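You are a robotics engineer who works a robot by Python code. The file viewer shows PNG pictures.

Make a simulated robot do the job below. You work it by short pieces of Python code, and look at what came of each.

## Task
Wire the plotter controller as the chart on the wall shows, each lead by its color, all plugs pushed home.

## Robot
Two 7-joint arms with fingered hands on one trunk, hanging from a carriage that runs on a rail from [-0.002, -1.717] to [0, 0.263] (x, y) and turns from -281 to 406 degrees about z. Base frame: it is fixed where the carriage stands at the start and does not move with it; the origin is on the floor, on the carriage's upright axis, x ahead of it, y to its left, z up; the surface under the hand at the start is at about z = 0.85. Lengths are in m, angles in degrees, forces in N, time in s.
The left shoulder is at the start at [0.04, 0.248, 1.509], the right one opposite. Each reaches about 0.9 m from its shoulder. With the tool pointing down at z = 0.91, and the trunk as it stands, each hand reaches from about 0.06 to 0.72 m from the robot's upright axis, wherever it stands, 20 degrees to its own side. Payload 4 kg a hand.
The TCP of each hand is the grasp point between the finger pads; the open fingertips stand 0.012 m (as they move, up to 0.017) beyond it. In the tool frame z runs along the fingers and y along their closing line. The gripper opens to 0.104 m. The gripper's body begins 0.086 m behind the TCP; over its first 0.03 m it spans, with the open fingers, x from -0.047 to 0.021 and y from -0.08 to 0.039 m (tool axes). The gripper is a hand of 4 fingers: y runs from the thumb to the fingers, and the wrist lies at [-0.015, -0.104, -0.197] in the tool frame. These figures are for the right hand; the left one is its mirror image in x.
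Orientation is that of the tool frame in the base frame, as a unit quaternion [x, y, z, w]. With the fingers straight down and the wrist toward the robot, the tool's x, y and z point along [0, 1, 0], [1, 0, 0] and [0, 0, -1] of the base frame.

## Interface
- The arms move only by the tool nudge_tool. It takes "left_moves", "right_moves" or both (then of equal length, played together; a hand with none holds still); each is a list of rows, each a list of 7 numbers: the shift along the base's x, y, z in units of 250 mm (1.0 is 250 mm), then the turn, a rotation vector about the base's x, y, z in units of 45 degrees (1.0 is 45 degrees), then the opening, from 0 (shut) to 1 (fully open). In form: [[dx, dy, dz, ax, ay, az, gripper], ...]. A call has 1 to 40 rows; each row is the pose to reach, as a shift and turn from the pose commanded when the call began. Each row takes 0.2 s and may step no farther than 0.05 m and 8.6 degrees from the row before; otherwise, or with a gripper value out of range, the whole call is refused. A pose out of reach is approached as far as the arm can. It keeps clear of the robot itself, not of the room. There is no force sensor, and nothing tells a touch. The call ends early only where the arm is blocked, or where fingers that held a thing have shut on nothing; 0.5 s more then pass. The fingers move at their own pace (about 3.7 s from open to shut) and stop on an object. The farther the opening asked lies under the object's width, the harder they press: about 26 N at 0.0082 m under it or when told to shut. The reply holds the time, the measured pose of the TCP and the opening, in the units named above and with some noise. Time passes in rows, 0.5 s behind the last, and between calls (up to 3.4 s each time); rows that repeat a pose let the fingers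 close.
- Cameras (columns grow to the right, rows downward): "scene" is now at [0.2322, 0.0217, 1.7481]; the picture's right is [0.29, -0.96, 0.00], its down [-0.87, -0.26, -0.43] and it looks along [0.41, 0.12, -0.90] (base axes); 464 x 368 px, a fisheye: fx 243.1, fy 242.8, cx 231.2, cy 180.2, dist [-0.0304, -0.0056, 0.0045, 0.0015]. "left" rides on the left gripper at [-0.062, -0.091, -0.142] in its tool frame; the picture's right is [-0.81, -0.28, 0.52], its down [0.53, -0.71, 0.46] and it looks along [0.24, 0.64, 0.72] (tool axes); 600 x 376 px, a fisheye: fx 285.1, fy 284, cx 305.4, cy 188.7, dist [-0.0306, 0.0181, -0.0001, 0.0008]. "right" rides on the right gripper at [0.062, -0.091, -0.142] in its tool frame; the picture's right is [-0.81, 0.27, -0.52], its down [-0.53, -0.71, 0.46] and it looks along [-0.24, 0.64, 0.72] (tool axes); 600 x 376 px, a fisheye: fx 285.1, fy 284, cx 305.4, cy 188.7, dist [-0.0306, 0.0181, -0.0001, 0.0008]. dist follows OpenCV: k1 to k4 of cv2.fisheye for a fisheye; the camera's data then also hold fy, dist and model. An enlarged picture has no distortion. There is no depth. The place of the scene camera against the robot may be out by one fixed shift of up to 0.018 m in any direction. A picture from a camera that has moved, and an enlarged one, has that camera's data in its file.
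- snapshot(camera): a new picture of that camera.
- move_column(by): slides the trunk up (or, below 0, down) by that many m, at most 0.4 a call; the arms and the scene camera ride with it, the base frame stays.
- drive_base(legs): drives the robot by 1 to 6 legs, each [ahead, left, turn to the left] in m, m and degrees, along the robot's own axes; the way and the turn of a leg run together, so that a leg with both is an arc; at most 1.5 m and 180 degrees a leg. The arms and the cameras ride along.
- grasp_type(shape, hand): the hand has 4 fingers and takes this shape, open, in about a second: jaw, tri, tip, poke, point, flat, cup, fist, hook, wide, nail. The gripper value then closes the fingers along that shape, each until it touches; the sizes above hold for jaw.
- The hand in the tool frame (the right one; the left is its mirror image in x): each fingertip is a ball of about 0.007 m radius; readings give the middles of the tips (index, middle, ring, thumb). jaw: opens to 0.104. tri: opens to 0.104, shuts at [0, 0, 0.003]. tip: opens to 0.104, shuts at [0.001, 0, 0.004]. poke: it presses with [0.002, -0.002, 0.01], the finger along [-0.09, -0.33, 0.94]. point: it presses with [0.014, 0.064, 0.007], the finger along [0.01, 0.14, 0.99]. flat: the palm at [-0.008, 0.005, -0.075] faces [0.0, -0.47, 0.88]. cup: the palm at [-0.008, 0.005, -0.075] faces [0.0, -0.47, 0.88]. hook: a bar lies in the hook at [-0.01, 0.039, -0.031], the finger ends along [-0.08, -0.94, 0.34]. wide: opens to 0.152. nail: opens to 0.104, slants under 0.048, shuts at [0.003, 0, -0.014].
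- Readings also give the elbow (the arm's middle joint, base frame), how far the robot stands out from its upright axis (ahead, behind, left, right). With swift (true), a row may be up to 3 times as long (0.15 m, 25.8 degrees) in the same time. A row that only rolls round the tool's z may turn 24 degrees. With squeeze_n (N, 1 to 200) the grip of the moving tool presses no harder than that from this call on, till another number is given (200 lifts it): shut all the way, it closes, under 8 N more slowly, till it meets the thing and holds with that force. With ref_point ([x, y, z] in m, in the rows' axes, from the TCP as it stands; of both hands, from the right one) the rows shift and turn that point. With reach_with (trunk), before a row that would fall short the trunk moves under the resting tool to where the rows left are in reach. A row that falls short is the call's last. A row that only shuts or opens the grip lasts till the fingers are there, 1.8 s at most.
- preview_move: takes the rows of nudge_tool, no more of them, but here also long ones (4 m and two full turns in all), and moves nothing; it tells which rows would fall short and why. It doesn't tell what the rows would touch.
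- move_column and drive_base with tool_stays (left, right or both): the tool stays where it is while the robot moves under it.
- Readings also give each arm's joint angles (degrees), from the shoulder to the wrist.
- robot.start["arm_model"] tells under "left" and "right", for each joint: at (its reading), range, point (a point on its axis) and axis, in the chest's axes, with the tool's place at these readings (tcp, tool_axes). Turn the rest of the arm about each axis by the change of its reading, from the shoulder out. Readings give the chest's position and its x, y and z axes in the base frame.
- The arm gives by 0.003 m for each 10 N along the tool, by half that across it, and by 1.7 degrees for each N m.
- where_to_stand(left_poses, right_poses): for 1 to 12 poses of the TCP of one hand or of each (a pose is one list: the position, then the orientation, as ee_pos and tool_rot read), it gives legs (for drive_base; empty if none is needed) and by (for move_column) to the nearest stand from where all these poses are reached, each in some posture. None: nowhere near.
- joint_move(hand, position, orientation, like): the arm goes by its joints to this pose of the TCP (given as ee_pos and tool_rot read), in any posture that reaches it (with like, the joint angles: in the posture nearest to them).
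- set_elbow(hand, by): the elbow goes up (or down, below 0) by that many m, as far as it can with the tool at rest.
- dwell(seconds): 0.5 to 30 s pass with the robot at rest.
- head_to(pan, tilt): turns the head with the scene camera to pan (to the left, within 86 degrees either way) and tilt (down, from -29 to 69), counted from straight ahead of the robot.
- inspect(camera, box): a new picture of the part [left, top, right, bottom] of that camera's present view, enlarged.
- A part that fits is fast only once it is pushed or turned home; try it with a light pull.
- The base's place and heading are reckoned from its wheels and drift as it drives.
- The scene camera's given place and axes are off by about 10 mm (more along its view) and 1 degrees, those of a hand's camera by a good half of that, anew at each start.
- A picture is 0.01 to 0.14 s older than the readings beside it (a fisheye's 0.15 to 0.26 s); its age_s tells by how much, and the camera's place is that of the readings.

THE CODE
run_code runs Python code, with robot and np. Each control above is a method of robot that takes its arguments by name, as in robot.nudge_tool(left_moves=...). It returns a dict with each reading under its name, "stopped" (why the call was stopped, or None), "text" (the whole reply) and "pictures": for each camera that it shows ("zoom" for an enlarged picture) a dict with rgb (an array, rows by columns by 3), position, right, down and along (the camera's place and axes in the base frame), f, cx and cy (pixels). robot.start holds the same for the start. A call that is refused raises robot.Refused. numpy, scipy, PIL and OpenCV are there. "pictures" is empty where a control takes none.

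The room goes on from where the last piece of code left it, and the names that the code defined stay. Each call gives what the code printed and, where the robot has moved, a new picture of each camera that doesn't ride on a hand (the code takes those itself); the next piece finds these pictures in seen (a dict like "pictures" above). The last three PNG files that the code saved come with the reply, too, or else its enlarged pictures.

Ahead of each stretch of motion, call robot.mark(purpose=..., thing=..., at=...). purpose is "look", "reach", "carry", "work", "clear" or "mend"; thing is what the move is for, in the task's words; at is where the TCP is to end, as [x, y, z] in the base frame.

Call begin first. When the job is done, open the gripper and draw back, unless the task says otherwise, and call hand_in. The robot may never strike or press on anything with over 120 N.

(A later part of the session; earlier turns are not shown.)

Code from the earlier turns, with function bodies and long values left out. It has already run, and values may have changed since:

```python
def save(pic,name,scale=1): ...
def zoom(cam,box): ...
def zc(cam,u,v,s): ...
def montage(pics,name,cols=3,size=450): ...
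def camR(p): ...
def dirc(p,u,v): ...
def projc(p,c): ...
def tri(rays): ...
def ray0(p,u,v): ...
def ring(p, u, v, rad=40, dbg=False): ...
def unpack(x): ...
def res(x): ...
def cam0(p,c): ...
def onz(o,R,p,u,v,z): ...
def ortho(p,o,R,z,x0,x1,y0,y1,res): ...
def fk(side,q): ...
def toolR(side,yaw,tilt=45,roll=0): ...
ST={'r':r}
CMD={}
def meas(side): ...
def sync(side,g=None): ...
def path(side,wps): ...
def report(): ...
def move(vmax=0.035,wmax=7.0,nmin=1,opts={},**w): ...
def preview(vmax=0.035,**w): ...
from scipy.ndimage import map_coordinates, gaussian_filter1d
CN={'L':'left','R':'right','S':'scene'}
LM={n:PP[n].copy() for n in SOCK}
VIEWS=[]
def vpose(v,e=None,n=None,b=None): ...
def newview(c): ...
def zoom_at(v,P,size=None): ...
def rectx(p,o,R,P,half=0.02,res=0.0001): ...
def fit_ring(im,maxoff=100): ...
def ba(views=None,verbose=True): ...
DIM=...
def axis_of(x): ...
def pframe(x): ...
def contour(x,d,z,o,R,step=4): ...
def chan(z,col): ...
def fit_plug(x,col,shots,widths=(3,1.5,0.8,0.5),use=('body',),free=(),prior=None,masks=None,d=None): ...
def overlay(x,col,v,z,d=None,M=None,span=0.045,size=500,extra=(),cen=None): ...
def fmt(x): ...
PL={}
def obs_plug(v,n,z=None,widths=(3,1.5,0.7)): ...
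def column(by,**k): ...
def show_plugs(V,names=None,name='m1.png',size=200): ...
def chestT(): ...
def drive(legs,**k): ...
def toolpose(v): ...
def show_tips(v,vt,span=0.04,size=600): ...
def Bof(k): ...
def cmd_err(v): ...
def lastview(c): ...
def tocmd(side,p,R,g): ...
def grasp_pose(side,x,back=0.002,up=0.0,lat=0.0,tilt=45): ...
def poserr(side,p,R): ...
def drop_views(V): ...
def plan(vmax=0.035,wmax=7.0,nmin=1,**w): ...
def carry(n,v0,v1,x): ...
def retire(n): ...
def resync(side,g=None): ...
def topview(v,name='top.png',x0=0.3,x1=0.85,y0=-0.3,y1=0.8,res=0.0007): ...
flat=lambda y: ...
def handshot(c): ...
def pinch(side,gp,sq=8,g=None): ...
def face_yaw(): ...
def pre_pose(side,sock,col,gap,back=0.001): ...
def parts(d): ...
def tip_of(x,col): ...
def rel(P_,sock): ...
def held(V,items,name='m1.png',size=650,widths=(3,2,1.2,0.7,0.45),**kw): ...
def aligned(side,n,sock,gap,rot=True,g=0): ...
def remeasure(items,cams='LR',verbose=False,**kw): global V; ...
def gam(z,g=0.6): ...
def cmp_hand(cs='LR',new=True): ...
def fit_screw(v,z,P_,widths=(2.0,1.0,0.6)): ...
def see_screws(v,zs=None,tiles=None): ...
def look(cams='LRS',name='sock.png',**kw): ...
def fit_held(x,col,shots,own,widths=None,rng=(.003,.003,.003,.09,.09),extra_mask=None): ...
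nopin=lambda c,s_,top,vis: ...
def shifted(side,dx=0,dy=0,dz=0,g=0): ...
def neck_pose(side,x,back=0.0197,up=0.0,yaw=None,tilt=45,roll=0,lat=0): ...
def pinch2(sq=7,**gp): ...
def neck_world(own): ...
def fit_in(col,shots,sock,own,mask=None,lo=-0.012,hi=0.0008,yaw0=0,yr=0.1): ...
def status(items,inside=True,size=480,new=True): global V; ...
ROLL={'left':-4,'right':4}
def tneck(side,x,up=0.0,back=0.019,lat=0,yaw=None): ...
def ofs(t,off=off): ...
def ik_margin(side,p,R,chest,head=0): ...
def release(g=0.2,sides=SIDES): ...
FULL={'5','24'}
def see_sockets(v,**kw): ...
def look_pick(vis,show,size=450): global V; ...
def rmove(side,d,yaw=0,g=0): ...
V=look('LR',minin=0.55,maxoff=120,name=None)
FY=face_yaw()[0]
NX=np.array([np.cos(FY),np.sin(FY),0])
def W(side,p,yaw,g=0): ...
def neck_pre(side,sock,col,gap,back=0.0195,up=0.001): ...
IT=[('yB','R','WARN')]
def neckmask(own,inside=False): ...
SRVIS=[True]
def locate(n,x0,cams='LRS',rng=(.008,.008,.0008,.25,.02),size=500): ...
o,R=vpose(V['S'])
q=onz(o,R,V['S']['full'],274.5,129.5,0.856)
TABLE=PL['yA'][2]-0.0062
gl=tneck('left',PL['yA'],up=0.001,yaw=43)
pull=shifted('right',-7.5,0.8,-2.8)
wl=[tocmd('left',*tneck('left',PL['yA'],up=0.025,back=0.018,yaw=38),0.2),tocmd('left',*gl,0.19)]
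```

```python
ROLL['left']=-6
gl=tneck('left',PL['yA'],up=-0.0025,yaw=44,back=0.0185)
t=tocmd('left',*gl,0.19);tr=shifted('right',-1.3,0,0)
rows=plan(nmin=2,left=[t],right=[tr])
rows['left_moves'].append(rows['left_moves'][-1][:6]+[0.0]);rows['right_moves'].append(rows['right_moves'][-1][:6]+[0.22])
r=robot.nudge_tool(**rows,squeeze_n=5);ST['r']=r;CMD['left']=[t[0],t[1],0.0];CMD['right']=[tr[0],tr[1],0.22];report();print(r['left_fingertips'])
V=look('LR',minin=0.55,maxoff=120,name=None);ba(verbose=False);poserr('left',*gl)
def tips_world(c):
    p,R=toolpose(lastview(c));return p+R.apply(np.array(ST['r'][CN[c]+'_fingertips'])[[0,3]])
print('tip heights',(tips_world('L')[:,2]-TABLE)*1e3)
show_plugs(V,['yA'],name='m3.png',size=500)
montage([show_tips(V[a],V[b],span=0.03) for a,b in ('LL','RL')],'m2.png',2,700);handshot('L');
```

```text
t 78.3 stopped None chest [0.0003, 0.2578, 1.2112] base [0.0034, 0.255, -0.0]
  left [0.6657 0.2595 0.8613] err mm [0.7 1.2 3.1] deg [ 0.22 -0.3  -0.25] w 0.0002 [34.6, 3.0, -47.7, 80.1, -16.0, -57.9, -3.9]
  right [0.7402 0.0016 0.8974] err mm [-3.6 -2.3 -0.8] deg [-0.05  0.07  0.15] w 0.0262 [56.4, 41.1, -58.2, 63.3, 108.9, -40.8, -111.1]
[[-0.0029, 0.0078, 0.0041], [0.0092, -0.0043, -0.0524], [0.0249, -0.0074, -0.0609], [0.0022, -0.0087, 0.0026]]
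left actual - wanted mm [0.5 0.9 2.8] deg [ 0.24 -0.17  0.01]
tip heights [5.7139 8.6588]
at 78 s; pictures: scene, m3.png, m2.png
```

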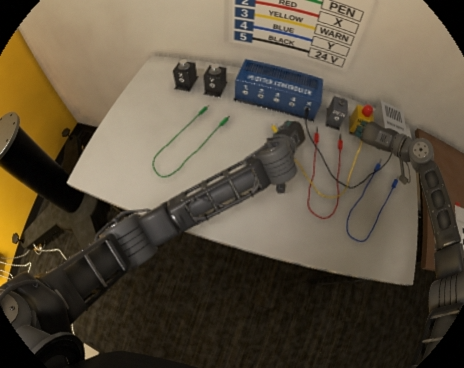

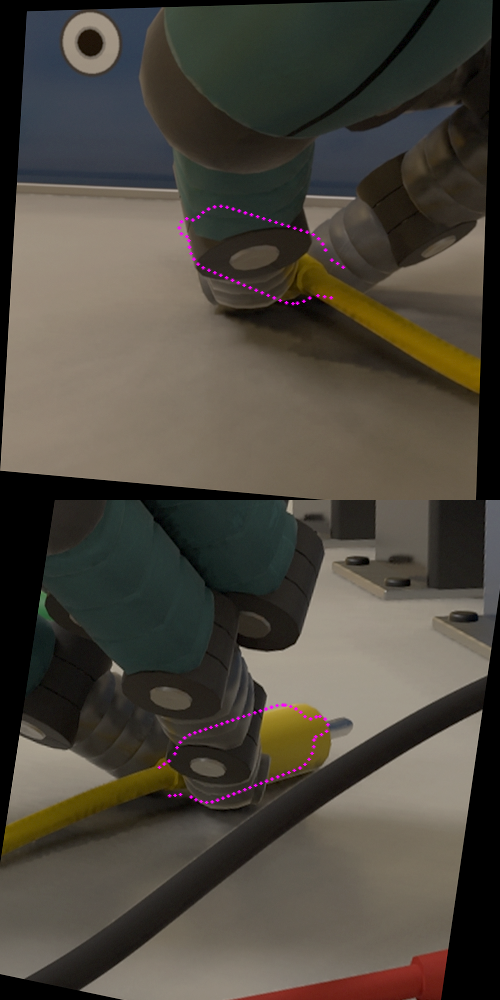

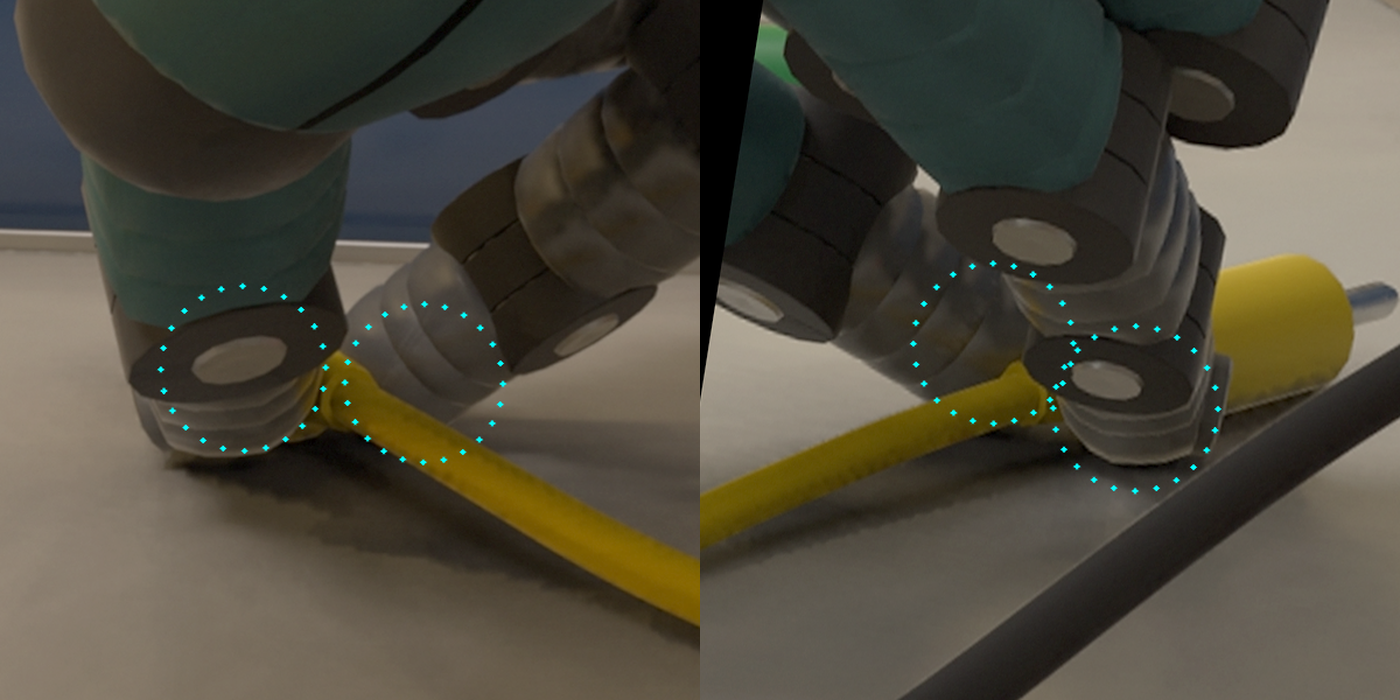

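```python
x=PL['yA'].copy();nk=x[:3]-0.019*axis_of(x);x[3]-=np.radians(5.5);x[:3]=nk+0.020*axis_of(x);PL['yA']=x
CMD['left'][0]=CMD['left'][0]+[0,0,0.0028]
tl=aligned('left','yA','3',0.007)
CMD['left'][0]=CMD['left'][0]-[0,0,0.0028]
robot.mark(purpose='carry',thing='yellow lead',at=tl[0].tolist())
r=move(vmax=0.014,wmax=6,left=[rmove('left',(0,0,0.016)),tl])
IT=[('yA','L','3')];SRVIS[0]=False
status(IT,inside=False);cmp_hand('L')
```

```text
rows 9
t 80.6 stopped None chest [-0.0, 0.2576, 1.2112] base [0.0034, 0.255, -0.0]
  left [0.7182 0.2909 0.8954] err mm [-1.   0.3  0.6] deg [ 0.28 -0.28  0.05] w 0.0001 [50.0, 20.9, -54.6, 74.4, 53.0, -35.2, -58.5]
  right [0.7397 0.0012 0.8973] err mm [-4.1 -2.7 -0.9] deg [-0.11  0.08 -0.  ] w 0.0262 [56.4, 41.1, -58.2, 63.3, 108.9, -40.8, -111.1]
[[-0.001, 0.0075, 0.0044], [0.0005, -0.0093, 0.0024]] [[0.0018, 0.0185, 0.0032], [-0.0004, -0.0196, 0.0021]]
yA tip [-6.55  2.68 -1.88] front [-19.93   1.92  -1.74] yaw 3.2 pitch -0.6 dz -0.08 6.37 | neck [-52.87   0.07  -1.41] fingers [-53.64  -1.     0.6 ] | give [ 0.   0.2 -1.1]
at 81 s; pictures: scene, m1.png, m2.png
```

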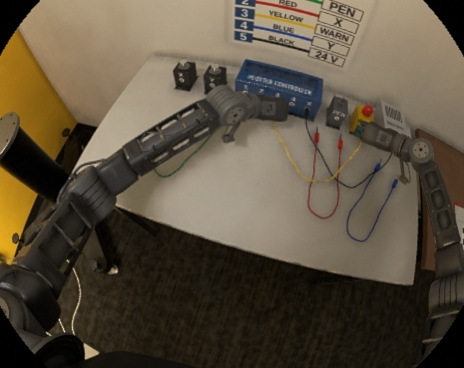

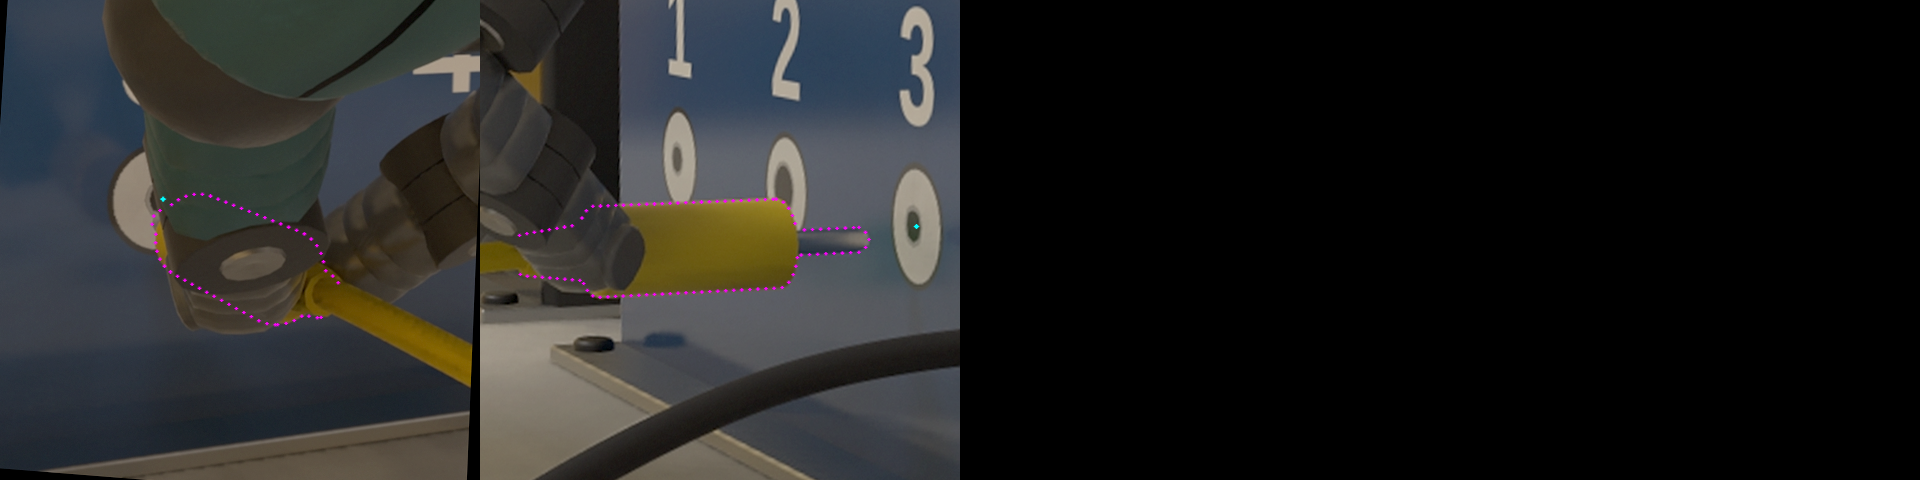

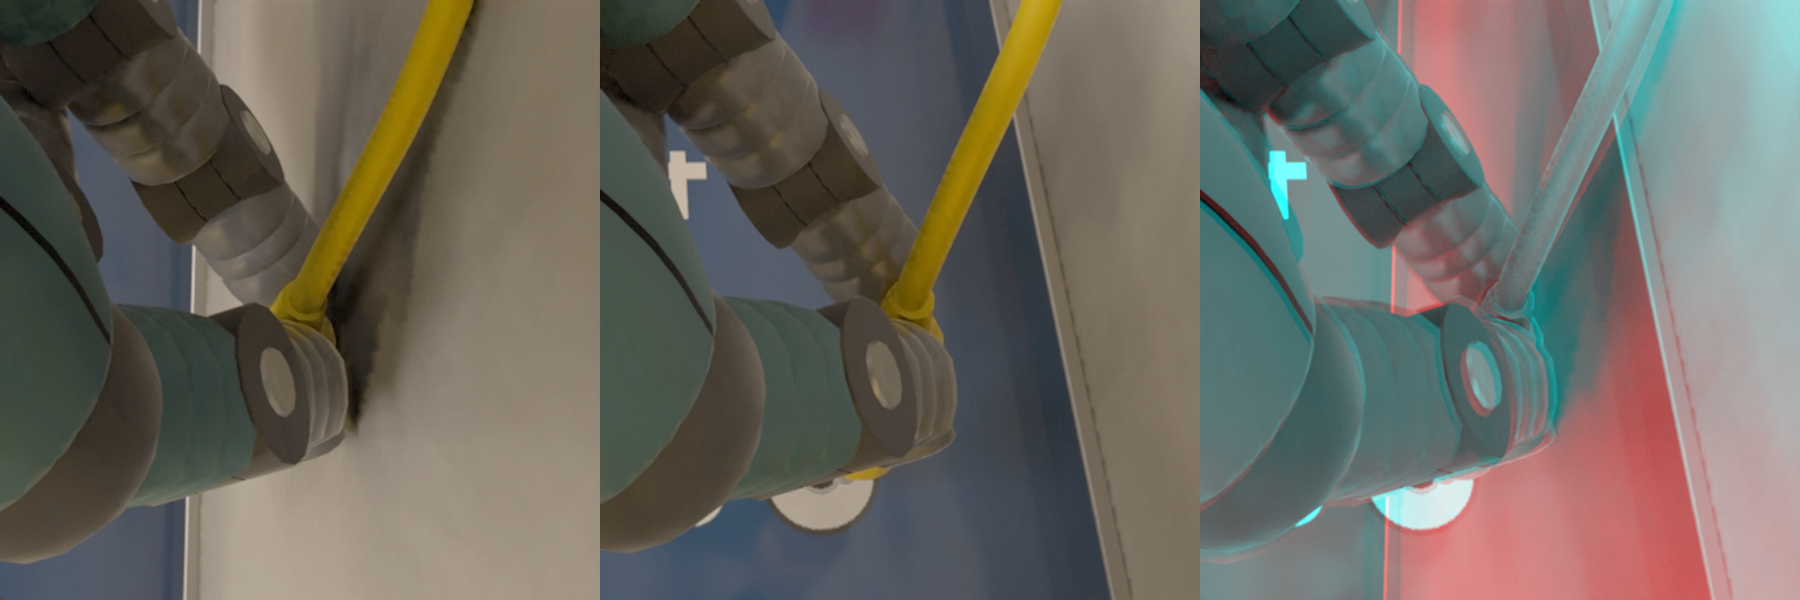

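```python
SRVIS[0]=True
status(IT,inside=False,new=False)
tl=aligned('left','yA','3',0.0015)
robot.mark(purpose='work',thing='yellow lead',at=tl[0].tolist())
r=move(vmax=0.004,nmin=3,left=[tl])
status(IT,inside=False)
```

```text
[[-0.001, 0.0075, 0.0044], [0.0005, -0.0093, 0.0024]] [[0.0018, 0.0185, 0.0032], [-0.0004, -0.0196, 0.0021]]
yA tip [-6.56  2.8  -1.93] front [-19.93   1.96  -1.75] yaw 3.6 pitch -0.8 dz 0.03 6.57 | neck [-52.86  -0.12  -1.31] fingers [-53.64  -1.     0.6 ] | give [ 0.   0.2 -1.1]
rows 3
t 81.5 stopped None chest [0.0002, 0.2578, 1.2112] base [0.0034, 0.255, -0.0]
  left [0.7246 0.2903 0.8956] err mm [ 0.6 -0.6 -0.5] deg [-0.02 -0.01 -0.32] w 0.0001 [51.5, 21.1, -55.2, 71.7, 62.6, -34.2, -68.7]
  right [0.74   0.0015 0.8974] err mm [-3.8 -2.4 -0.8] deg [-0.11 -0.03 -0.01] w 0.0262 [56.4, 41.1, -58.2, 63.3, 108.9, -40.8, -111.1]
[[-0.001, 0.0075, 0.0044], [0.0005, -0.0093, 0.0024]] [[0.0018, 0.0185, 0.0032], [-0.0004, -0.0196, 0.0021]]
yA tip [-2.61  2.15 -0.75] front [-16.01   1.69  -0.63] yaw 2.0 pitch -0.5 dz -0.12 6.8 | neck [-48.98   0.54  -0.33] fingers [-48.95  -0.42   1.16] | give [-0.2  0.6 -1.7]
at 82 s; pictures: scene, m1.png
```

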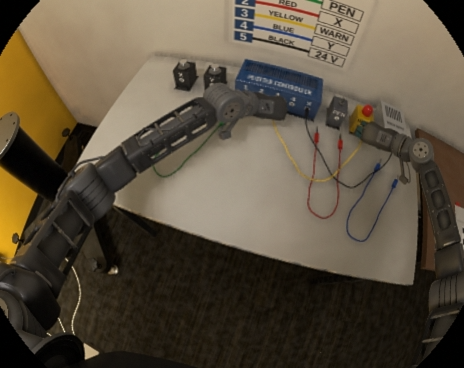

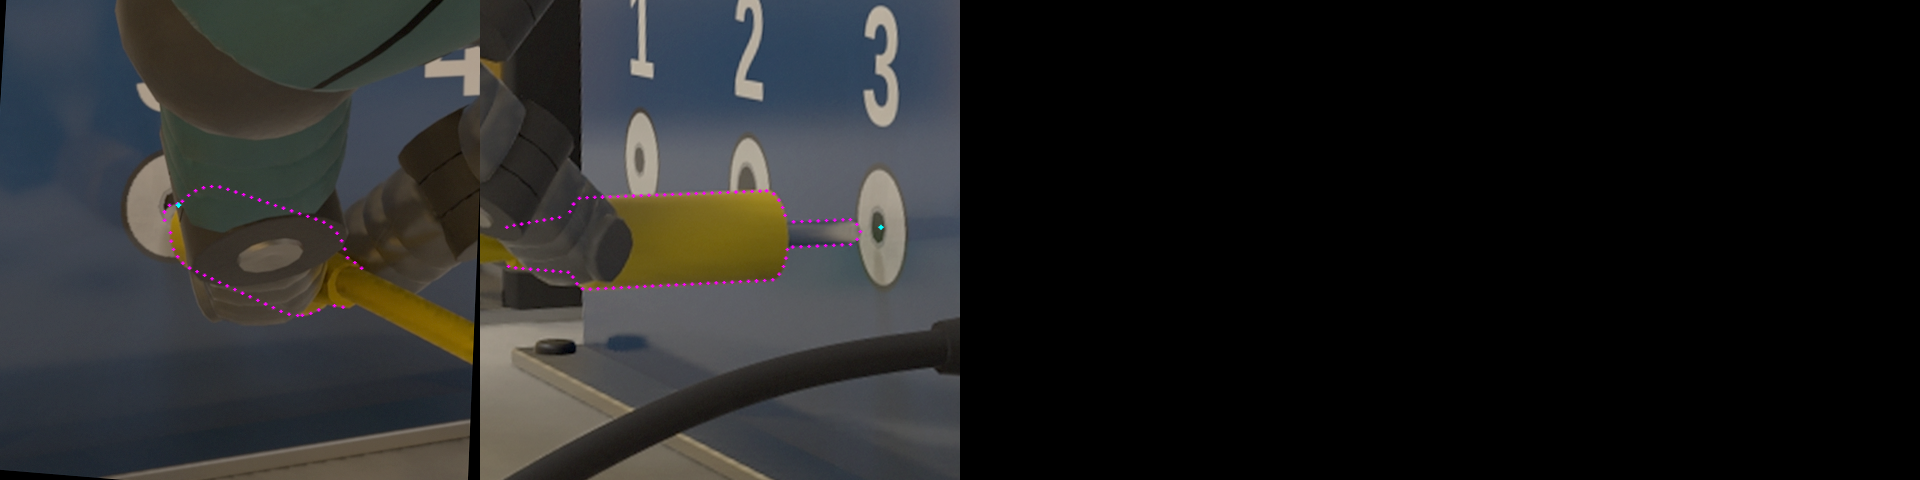

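```python
r=move(vmax=0.002,left=[shifted('left',1.5,-2.4,0.75),shifted('left',6,-2.4,0.9)])
status(IT)
```

```text
rows 4
t 83.3 stopped None chest [-0.0002, 0.2577, 1.2111] base [0.0034, 0.255, -0.0]
  left [0.7292 0.288  0.8974] err mm [-0.8 -0.5  0.4] deg [ 0.09 -0.01 -0.28] w 0.0001 [52.3, 20.0, -55.2, 69.7, 63.5, -34.2, -69.8]
  right [0.7407 0.0006 0.8976] err mm [-3.1 -3.3 -0.6] deg [-0.15  0.07  0.1 ] w 0.0262 [56.4, 41.1, -58.2, 63.3, 108.9, -40.8, -111.1]
[[-0.001, 0.0075, 0.0044], [-0.0003, -0.0094, 0.0025]] [[0.0018, 0.0185, 0.0032], [-0.0004, -0.0196, 0.0021]]
yA tip [2.46 0.43 0.11] front [-10.89  -0.6    0.5 ] yaw 4.4 pitch -1.6  7.72 | neck [-43.78  -3.14   1.44] fingers [-44.53  -3.04   2.94] | give [-1.5  0.4 -0.3]
at 83 s; pictures: scene, m1.png
```

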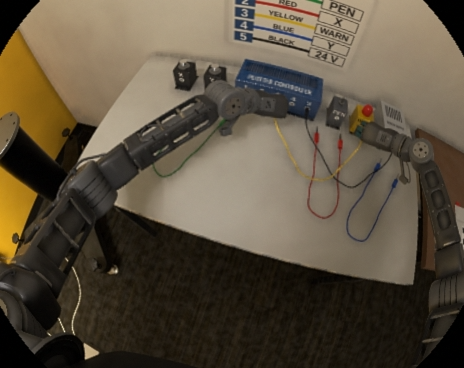

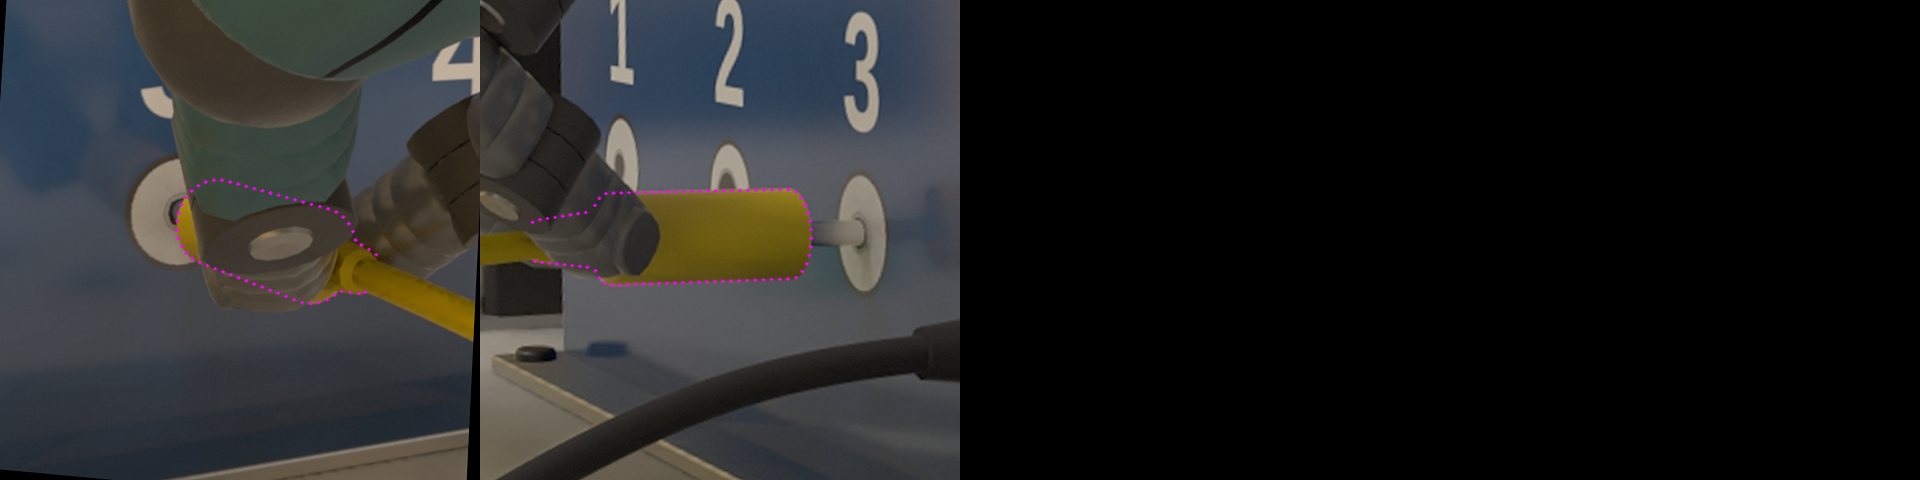

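```python
r=move(vmax=0.003,left=[shifted('left',1.5,3.1,-0.7),shifted('left',13,3.1,1.3)],opts=dict(squeeze_n=7))
status(IT)
```

```text
rows 6
t 84.9 stopped None chest [-0.0019, 0.2567, 1.2092] base [0.0034, 0.255, -0.0]
  left [0.7376 0.2916 0.8973] err mm [-5.4  0.1 -1. ] deg [-0.1   0.44 -0.49] w 0.0001 [53.5, 18.8, -54.9, 66.3, 66.5, -34.5, -73.3]
  right [0.7373 0.0023 0.8964] err mm [-6.5 -1.6 -1.8] deg [-0.26  0.23  0.07] w 0.0262 [56.4, 41.1, -58.2, 63.3, 108.9, -40.8, -111.1]
[[-0.0014, 0.0072, 0.0045], [-0.001, -0.0098, 0.0028]] [[0.0018, 0.0185, 0.0032], [-0.0004, -0.0196, 0.0021]]
yA tip [9.01 0.44 0.06] front [-4.38 -0.15 -0.14] yaw 2.5 pitch 0.8  7.13 | neck [-37.34  -1.58  -0.62] fingers [-36.73  -1.62   1.62] | give [-6.4 -1.6 -2.4]
at 85 s; pictures: scene, m1.png
```

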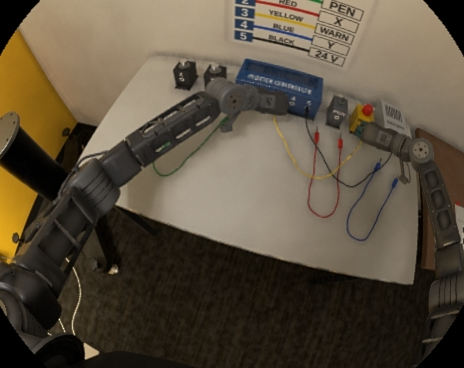

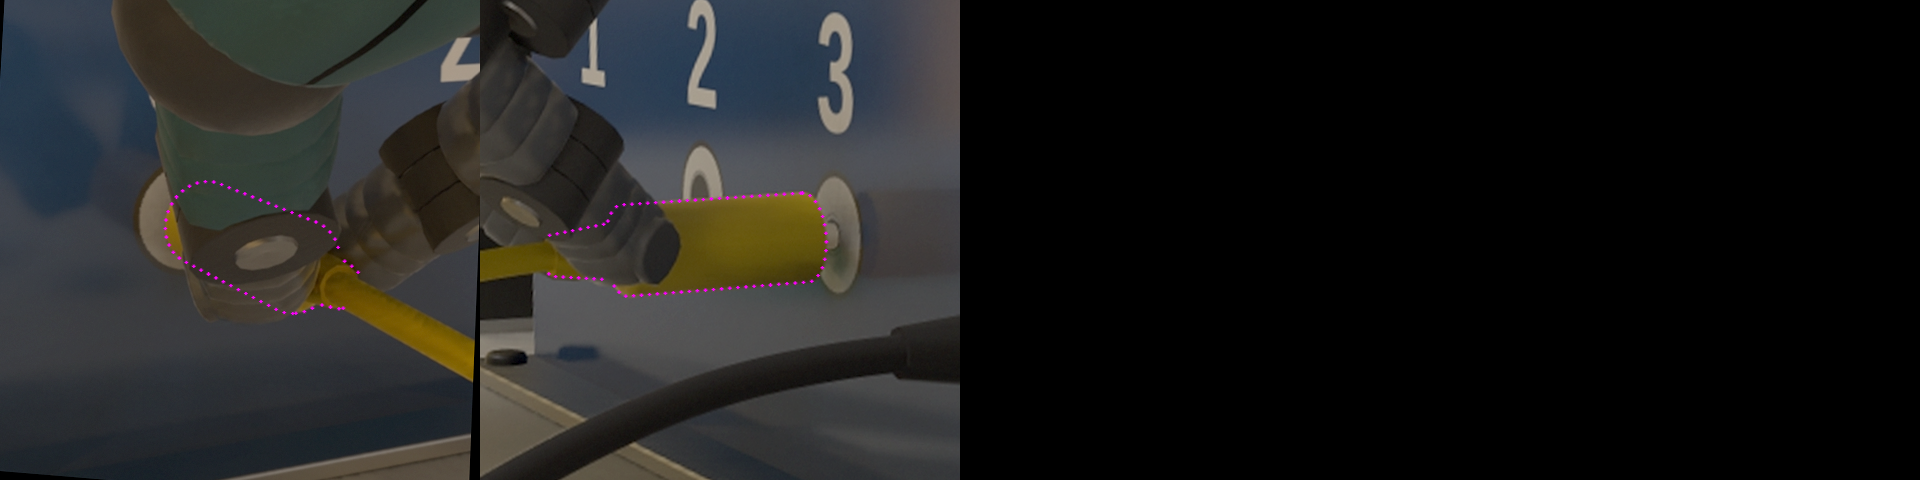

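```python
r=move(vmax=0.003,left=[shifted('left',1.5,1.6,0.7),shifted('left',6.5,1.8,1.5)])
status(IT)
```

```text
rows 3
t 85.7 stopped None chest [-0.0022, 0.2566, 1.2092] base [0.0034, 0.255, -0.0]
  left [0.7423 0.2909 0.898 ] err mm [-7.2 -2.4 -1.8] deg [ 0.01  0.45 -0.45] w 0.0001 [54.1, 18.1, -54.7, 64.6, 67.9, -34.6, -75.0]
  right [0.7368 0.0023 0.8961] err mm [-7.  -1.6 -2.1] deg [-0.26  0.23  0.07] w 0.0262 [56.4, 41.1, -58.2, 63.3, 108.9, -40.8, -111.1]
[[-0.0021, 0.0059, 0.004], [-0.001, -0.0098, 0.0028]] [[0.0018, 0.0185, 0.0032], [-0.0004, -0.0196, 0.0021]]
yA tip [13.61  0.48 -0.04] front [0.21 0.26 0.05] yaw 1.0 pitch -0.4  6.8 | neck [-32.78  -0.3    0.29] fingers [-32.5    0.09   2.59] | give [-8.1 -2.3 -2.8]
at 86 s; pictures: scene, m1.png
```

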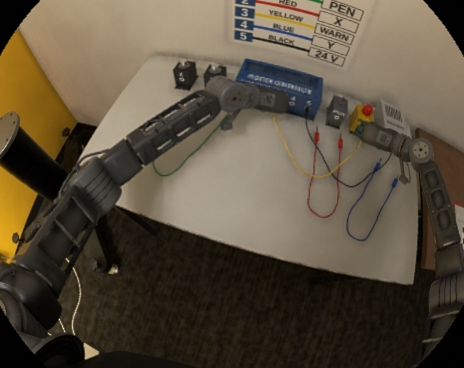

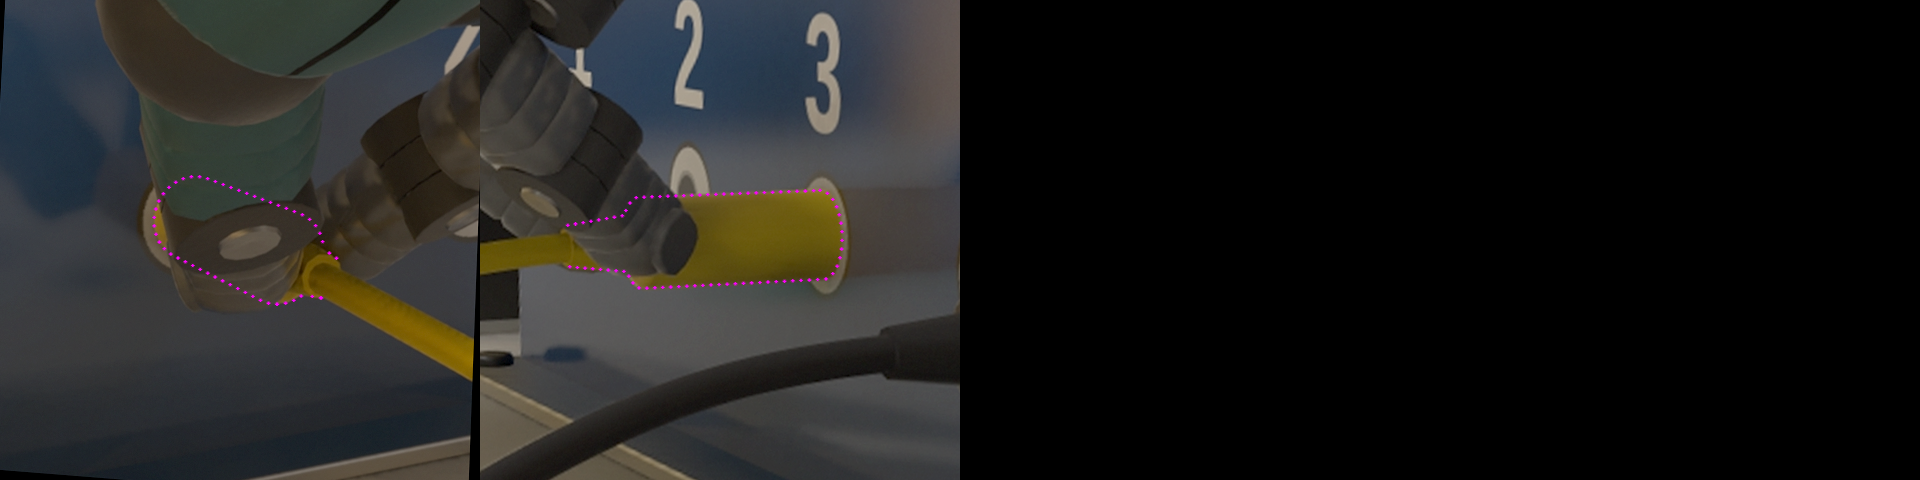

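```python
FULL.add('3')
r=move(vmax=0.004,left=[shifted('left',-11,-2.4,-2.6)])
status(IT)
def seated(pairs,cams='LRS',name='seat.png',size=330):
    tiles=[]
    for col,sock in pairs:
        for c in cams:
            v=V[c];cen=LM[sock]-NX*0.014;z=zoom_at(v,cen,max(44,0.07*285/np.linalg.norm(cen-v['o'])))
            tiles.append(overlay(np.r_[LM[sock]-NX*0.0138,FY,0],col,v,z,d=dict(DIM[col],pL=1e-4,ch=0),span=0.028,size=size,cen=cen) if z else np.zeros((9,9,3),np.uint8))
    montage(tiles,name,6,size)
V['S']=look('S',name=None)['S'];ba(verbose=False);topview(V['S'])
seated([('y','3'),('y','WARN'),('k','5'),('k','24')])
```

```text
rows 3
t 86.9 stopped None chest [-0.0002, 0.2566, 1.2106] base [0.0034, 0.255, -0.0]
  left [0.74   0.2915 0.8969] err mm [ 1.5  0.6 -0.3] deg [ 0.04 -0.   -0.17] w 0.0001 [53.3, 18.8, -54.9, 66.4, 66.0, -34.1, -73.1]
  right [0.7403 0.0035 0.8974] err mm [-3.5 -0.4 -0.8] deg [-0.15 -0.03  0.1 ] w 0.0262 [56.4, 41.1, -58.2, 63.3, 108.9, -40.8, -111.1]
[[-0.0006, 0.007, 0.0034], [0.0001, -0.0104, 0.0037]] [[0.0018, 0.0185, 0.0032], [-0.0004, -0.0196, 0.0021]]
yA tip [13.51  0.44  0.07] front [0.11 0.22 0.1 ] yaw 1.0 pitch -0.1  7.06 | neck [-32.88  -0.34   0.15] fingers [-33.18   0.02   3.13] | give [ 1.2  0.2 -0.6]
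at 87 s; pictures: scene, m1.png, top.png, seat.png
```

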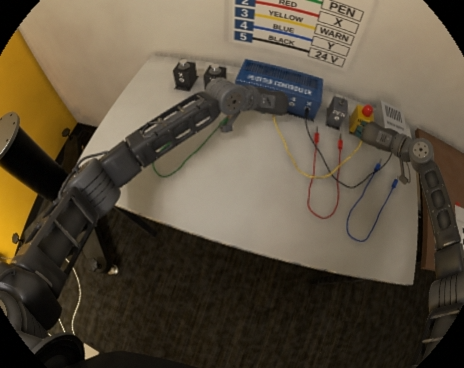

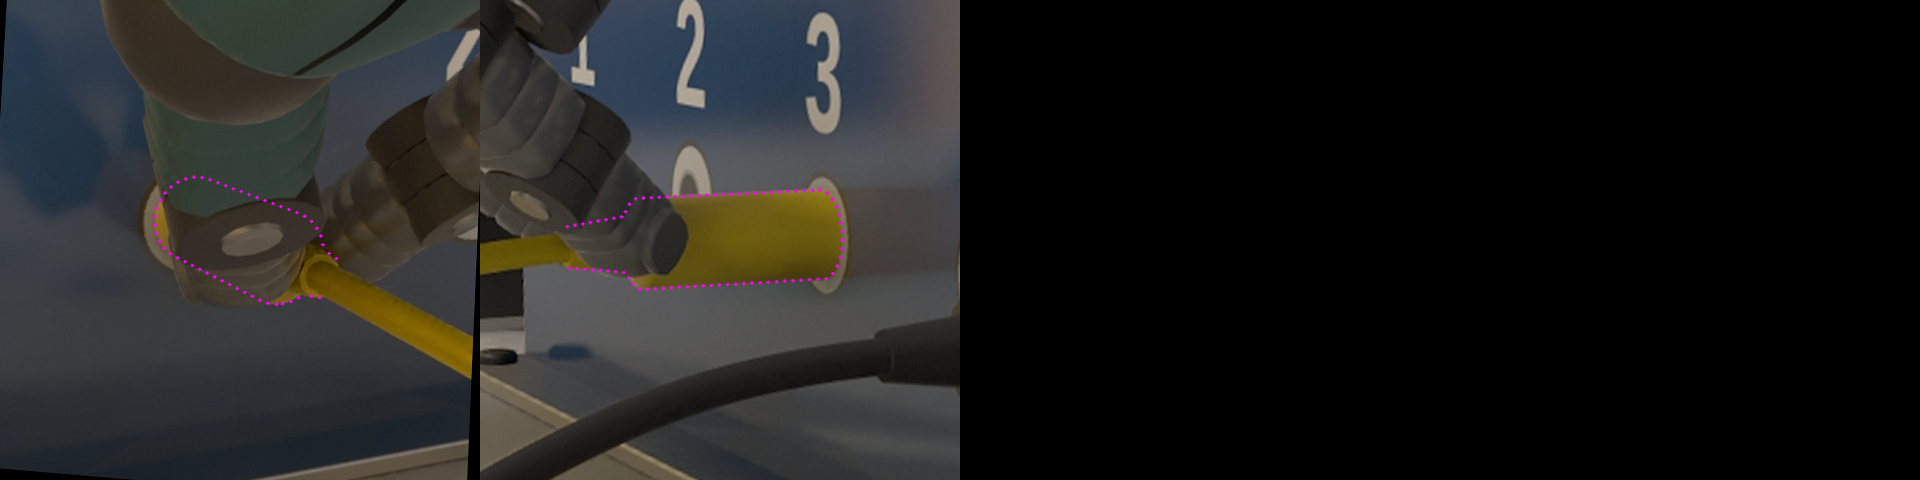

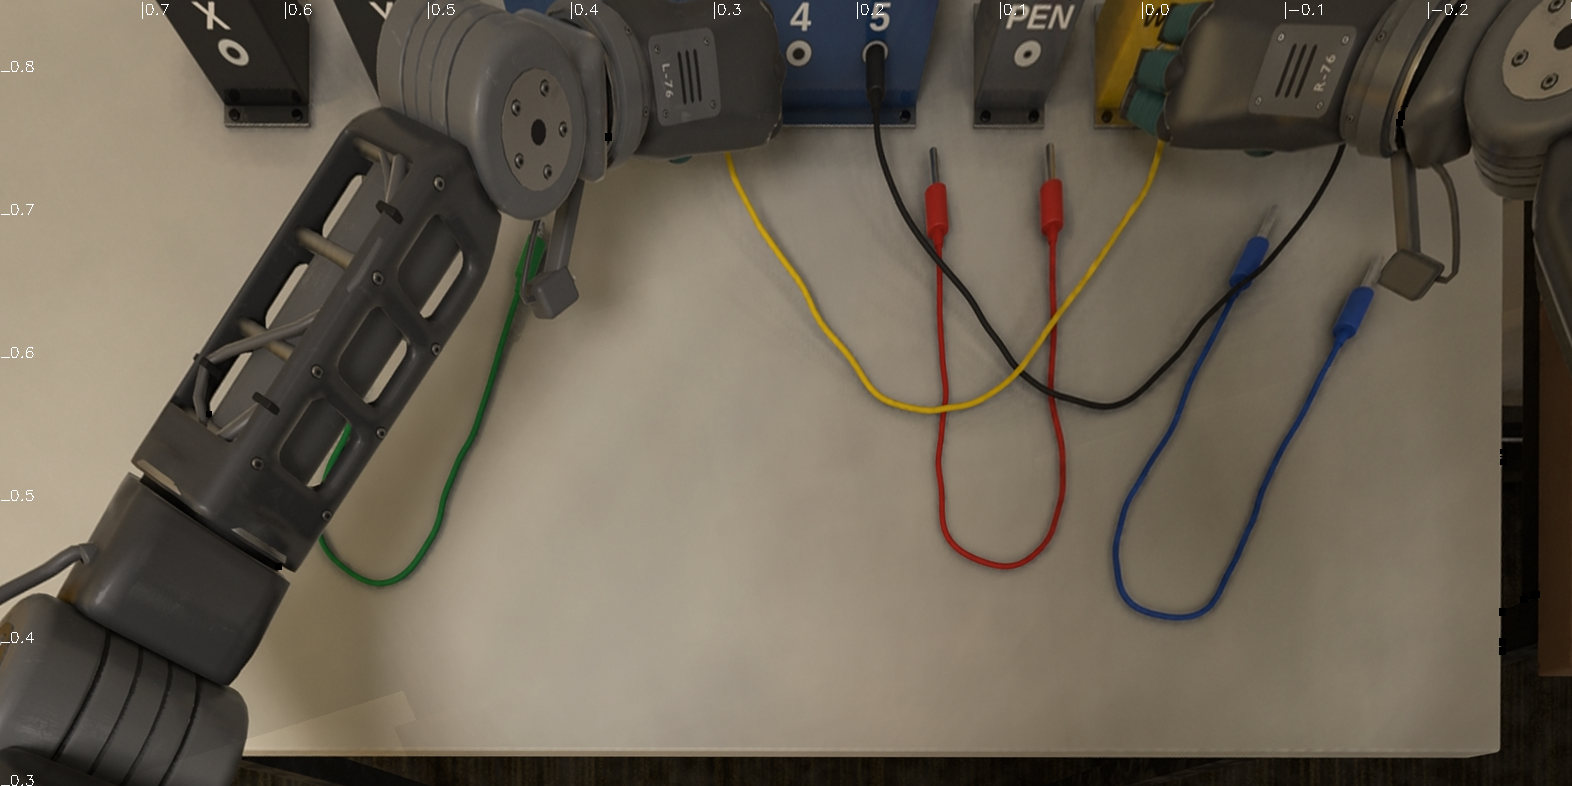

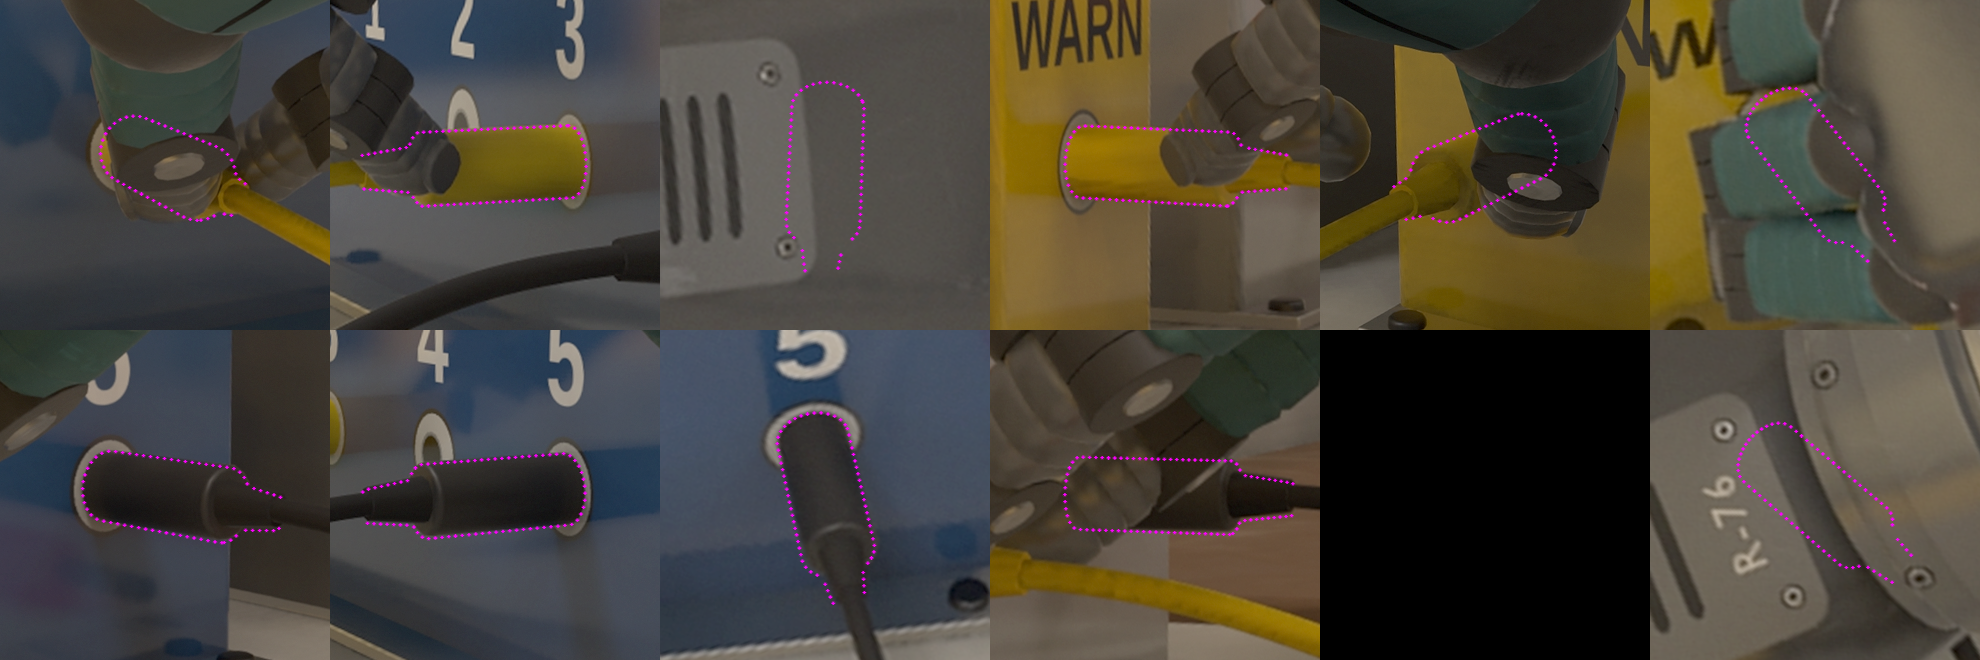

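```python
oS,RS=vpose(V['S'])
def from_top(u,w,z,x1=0.85,y1=0.8,res=0.0007):
    q=np.array([x1-w*res,y1-u*res,0.854]);return oS+(q-oS)*(z-oS[2])/(0.854-oS[2])
def cable3d(pix,col,c='R'):
    out=[];o,R=vpose(V[c])
    for u,w in pix:
        zs=np.arange(0.851,0.893,0.0005);Q=np.array([from_top(u,w,z) for z in zs]);z=zoom_at(V[c],Q.mean(0),110)
        if z is None: out.append(Q[0]*np.nan);continue
        uv=projc(z,(Q-o)@R);a=z['rgb'].astype(np.float32);ch=-a.max(2) if col=='k' else chan(z,col)
        s_=gaussian_filter1d(map_coordinates(ch,[uv[:,1],uv[:,0]],order=1,mode='nearest'),2);out.append(Q[s_.argmax()])
    return np.array(out)
kp=[(883,165),(895,198),(912,228),(935,257),(965,294),(1000,345)]
print(cable3d(kp,'k','R'));print(cable3d(kp,'k','L'))
yp=[(1150,180),(1130,215),(1105,250),(1075,292)]
print(cable3d(yp,'y','L'))
for n in ('rA','rB'): PL[n][:3]=LM[n]
tiles=[]
for n in ('rA','rB'): tiles+=locate(n,PL[n].copy(),rng=(.003,.003,.001,.06,.02),size=450)
montage(tiles,'m1.png',3,450)
```

```text
[[0.7054 0.1875 0.887 ]
 [0.6874 0.1787 0.8825]
 [0.6711 0.1665 0.878 ]
 [0.6547 0.1501 0.874 ]
 [0.6341 0.1283 0.868 ]
 [   nan    nan    nan]]
[[0.7059 0.1874 0.8865]
 [0.687  0.1788 0.883 ]
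 [0.6711 0.1665 0.878 ]
 [0.6547 0.1501 0.874 ]
 [   nan    nan    nan]
 [   nan    nan    nan]]
[[0.6968 0.0105 0.8855]
 [0.6773 0.0217 0.881 ]
 [0.6571 0.0366 0.877 ]
 [   nan    nan    nan]]
rA [0.6987 0.1455 0.8581] yaw 3.8 pitch 0.1 dz 0.09 6.823350129962033
rB [0.7014 0.0657 0.8582] yaw 1.9 pitch 0.2 dz 0.04 5.622193867626237
at 87 s; pictures: m1.png
```

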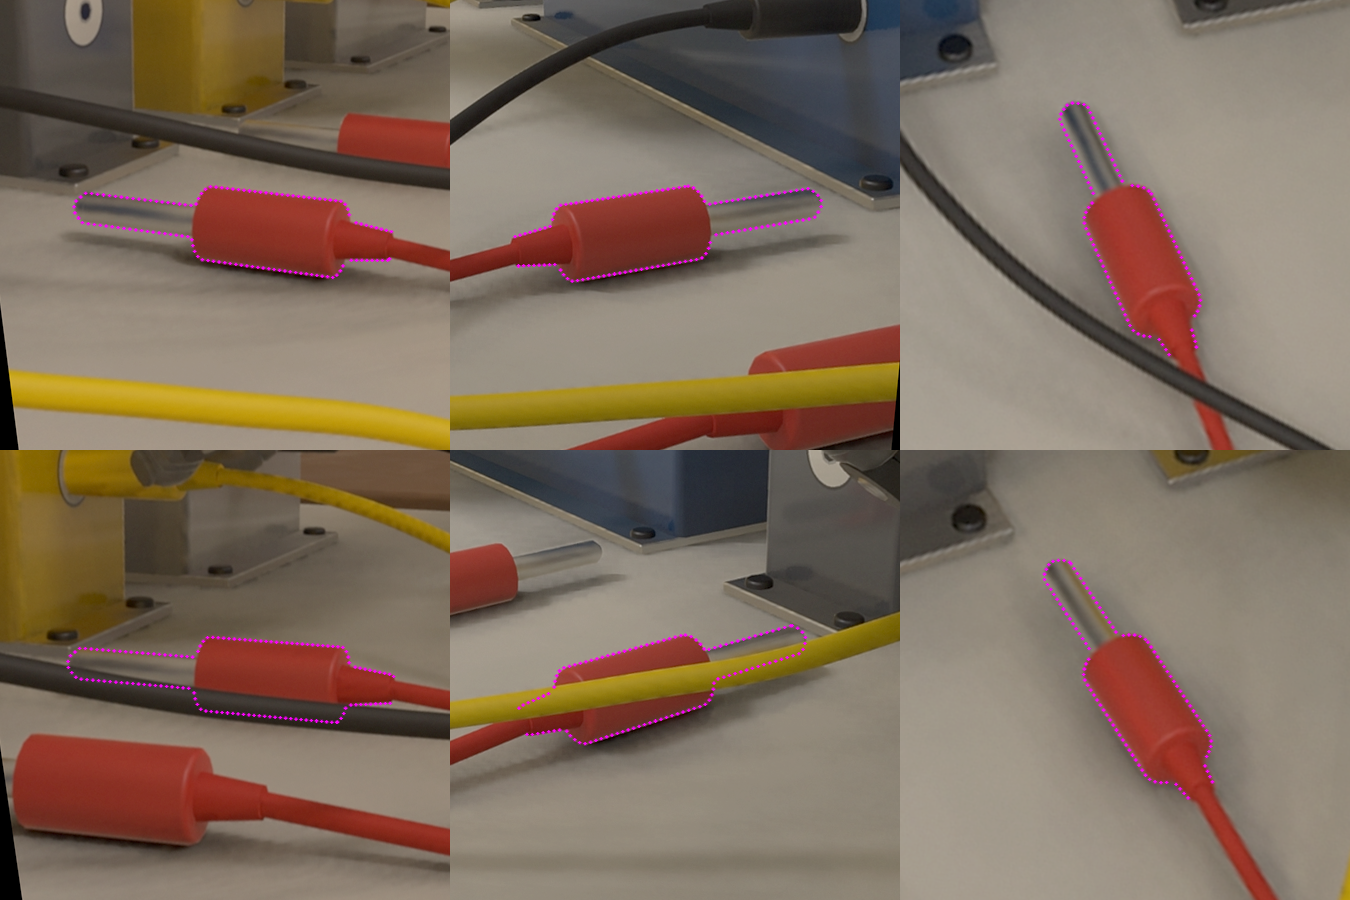

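```python
TABLE=0.8581-0.0074
ROLL={'left':-3,'right':3}
def tbody(side,x,up=0.0,back=0.003,lat=0,yaw=None): return tneck(side,x,up=up,back=back,lat=lat,yaw=yaw)
robot.mark(purpose='clear',thing='yellow lead',at=shifted('left',-8,0,35)[0].tolist())
release(0.22,['left']);V['L']['cmd'][0]=V['L']['cmd'][0]+[0.0013,0,0]
gr=tbody('right',PL['rB'],up=0.002)
robot.mark(purpose='reach',thing='red lead',at=gr[0].tolist())
wl=[shifted('left',-6,0,28,0.22),tocmd('left',*tbody('left',PL['rA'],up=0.07,lat=0.06),0.26),tocmd('left',*tbody('left',PL['rA'],up=0.06,lat=0.035),0.26)]
wr=[shifted('right',-6,0,25,0.22),tocmd('right',*tbody('right',PL['rB'],up=0.048,back=0.0),0.26),tocmd('right',*gr,0.26)]
r=move(vmax=0.022,left=wl,right=wr)
VIEWS[:]=[v for v in VIEWS if v['t']<13 or v['t'] in (29.1,36.0,55.3) or v['t']>80]
look_pick([],['rA','rB']);poserr('right',*gr);print(r['left_fingertips'][::3],r['right_fingertips'][::3])
```

```text
[[[0.0003, 0.0196, 0.0041], [0.0004, -0.0202, 0.0031]]] None
rows 11
t 90.5 stopped None chest [-0.0001, 0.2566, 1.2107] base [0.0034, 0.255, -0.0]
  left [0.6915 0.1793 0.921 ] err mm [ 0.6 -0.   0.1] deg [-0.06  0.01 -0.16] w 0.0261 [53.8, 9.6, -58.4, 73.0, 41.5, -41.3, -48.4]
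  right [0.6954 0.0642 0.8625] err mm [-3.3 -0.8 -0.3] deg [-0.07 -0.18 -0.16] w 0.0276 [52.3, 43.2, -63.4, 76.0, 100.8, -31.8, -100.3]
right actual - wanted mm [1.5 0.4 1.4] deg [ 0.19 -0.14 -0.26]
[[-0.0007, 0.0202, 0.004], [0.0001, -0.0216, 0.0026]] [[-0.0003, 0.0205, 0.0039], [0.0002, -0.022, 0.0037]]
at 91 s; pictures: scene, m1.png
```

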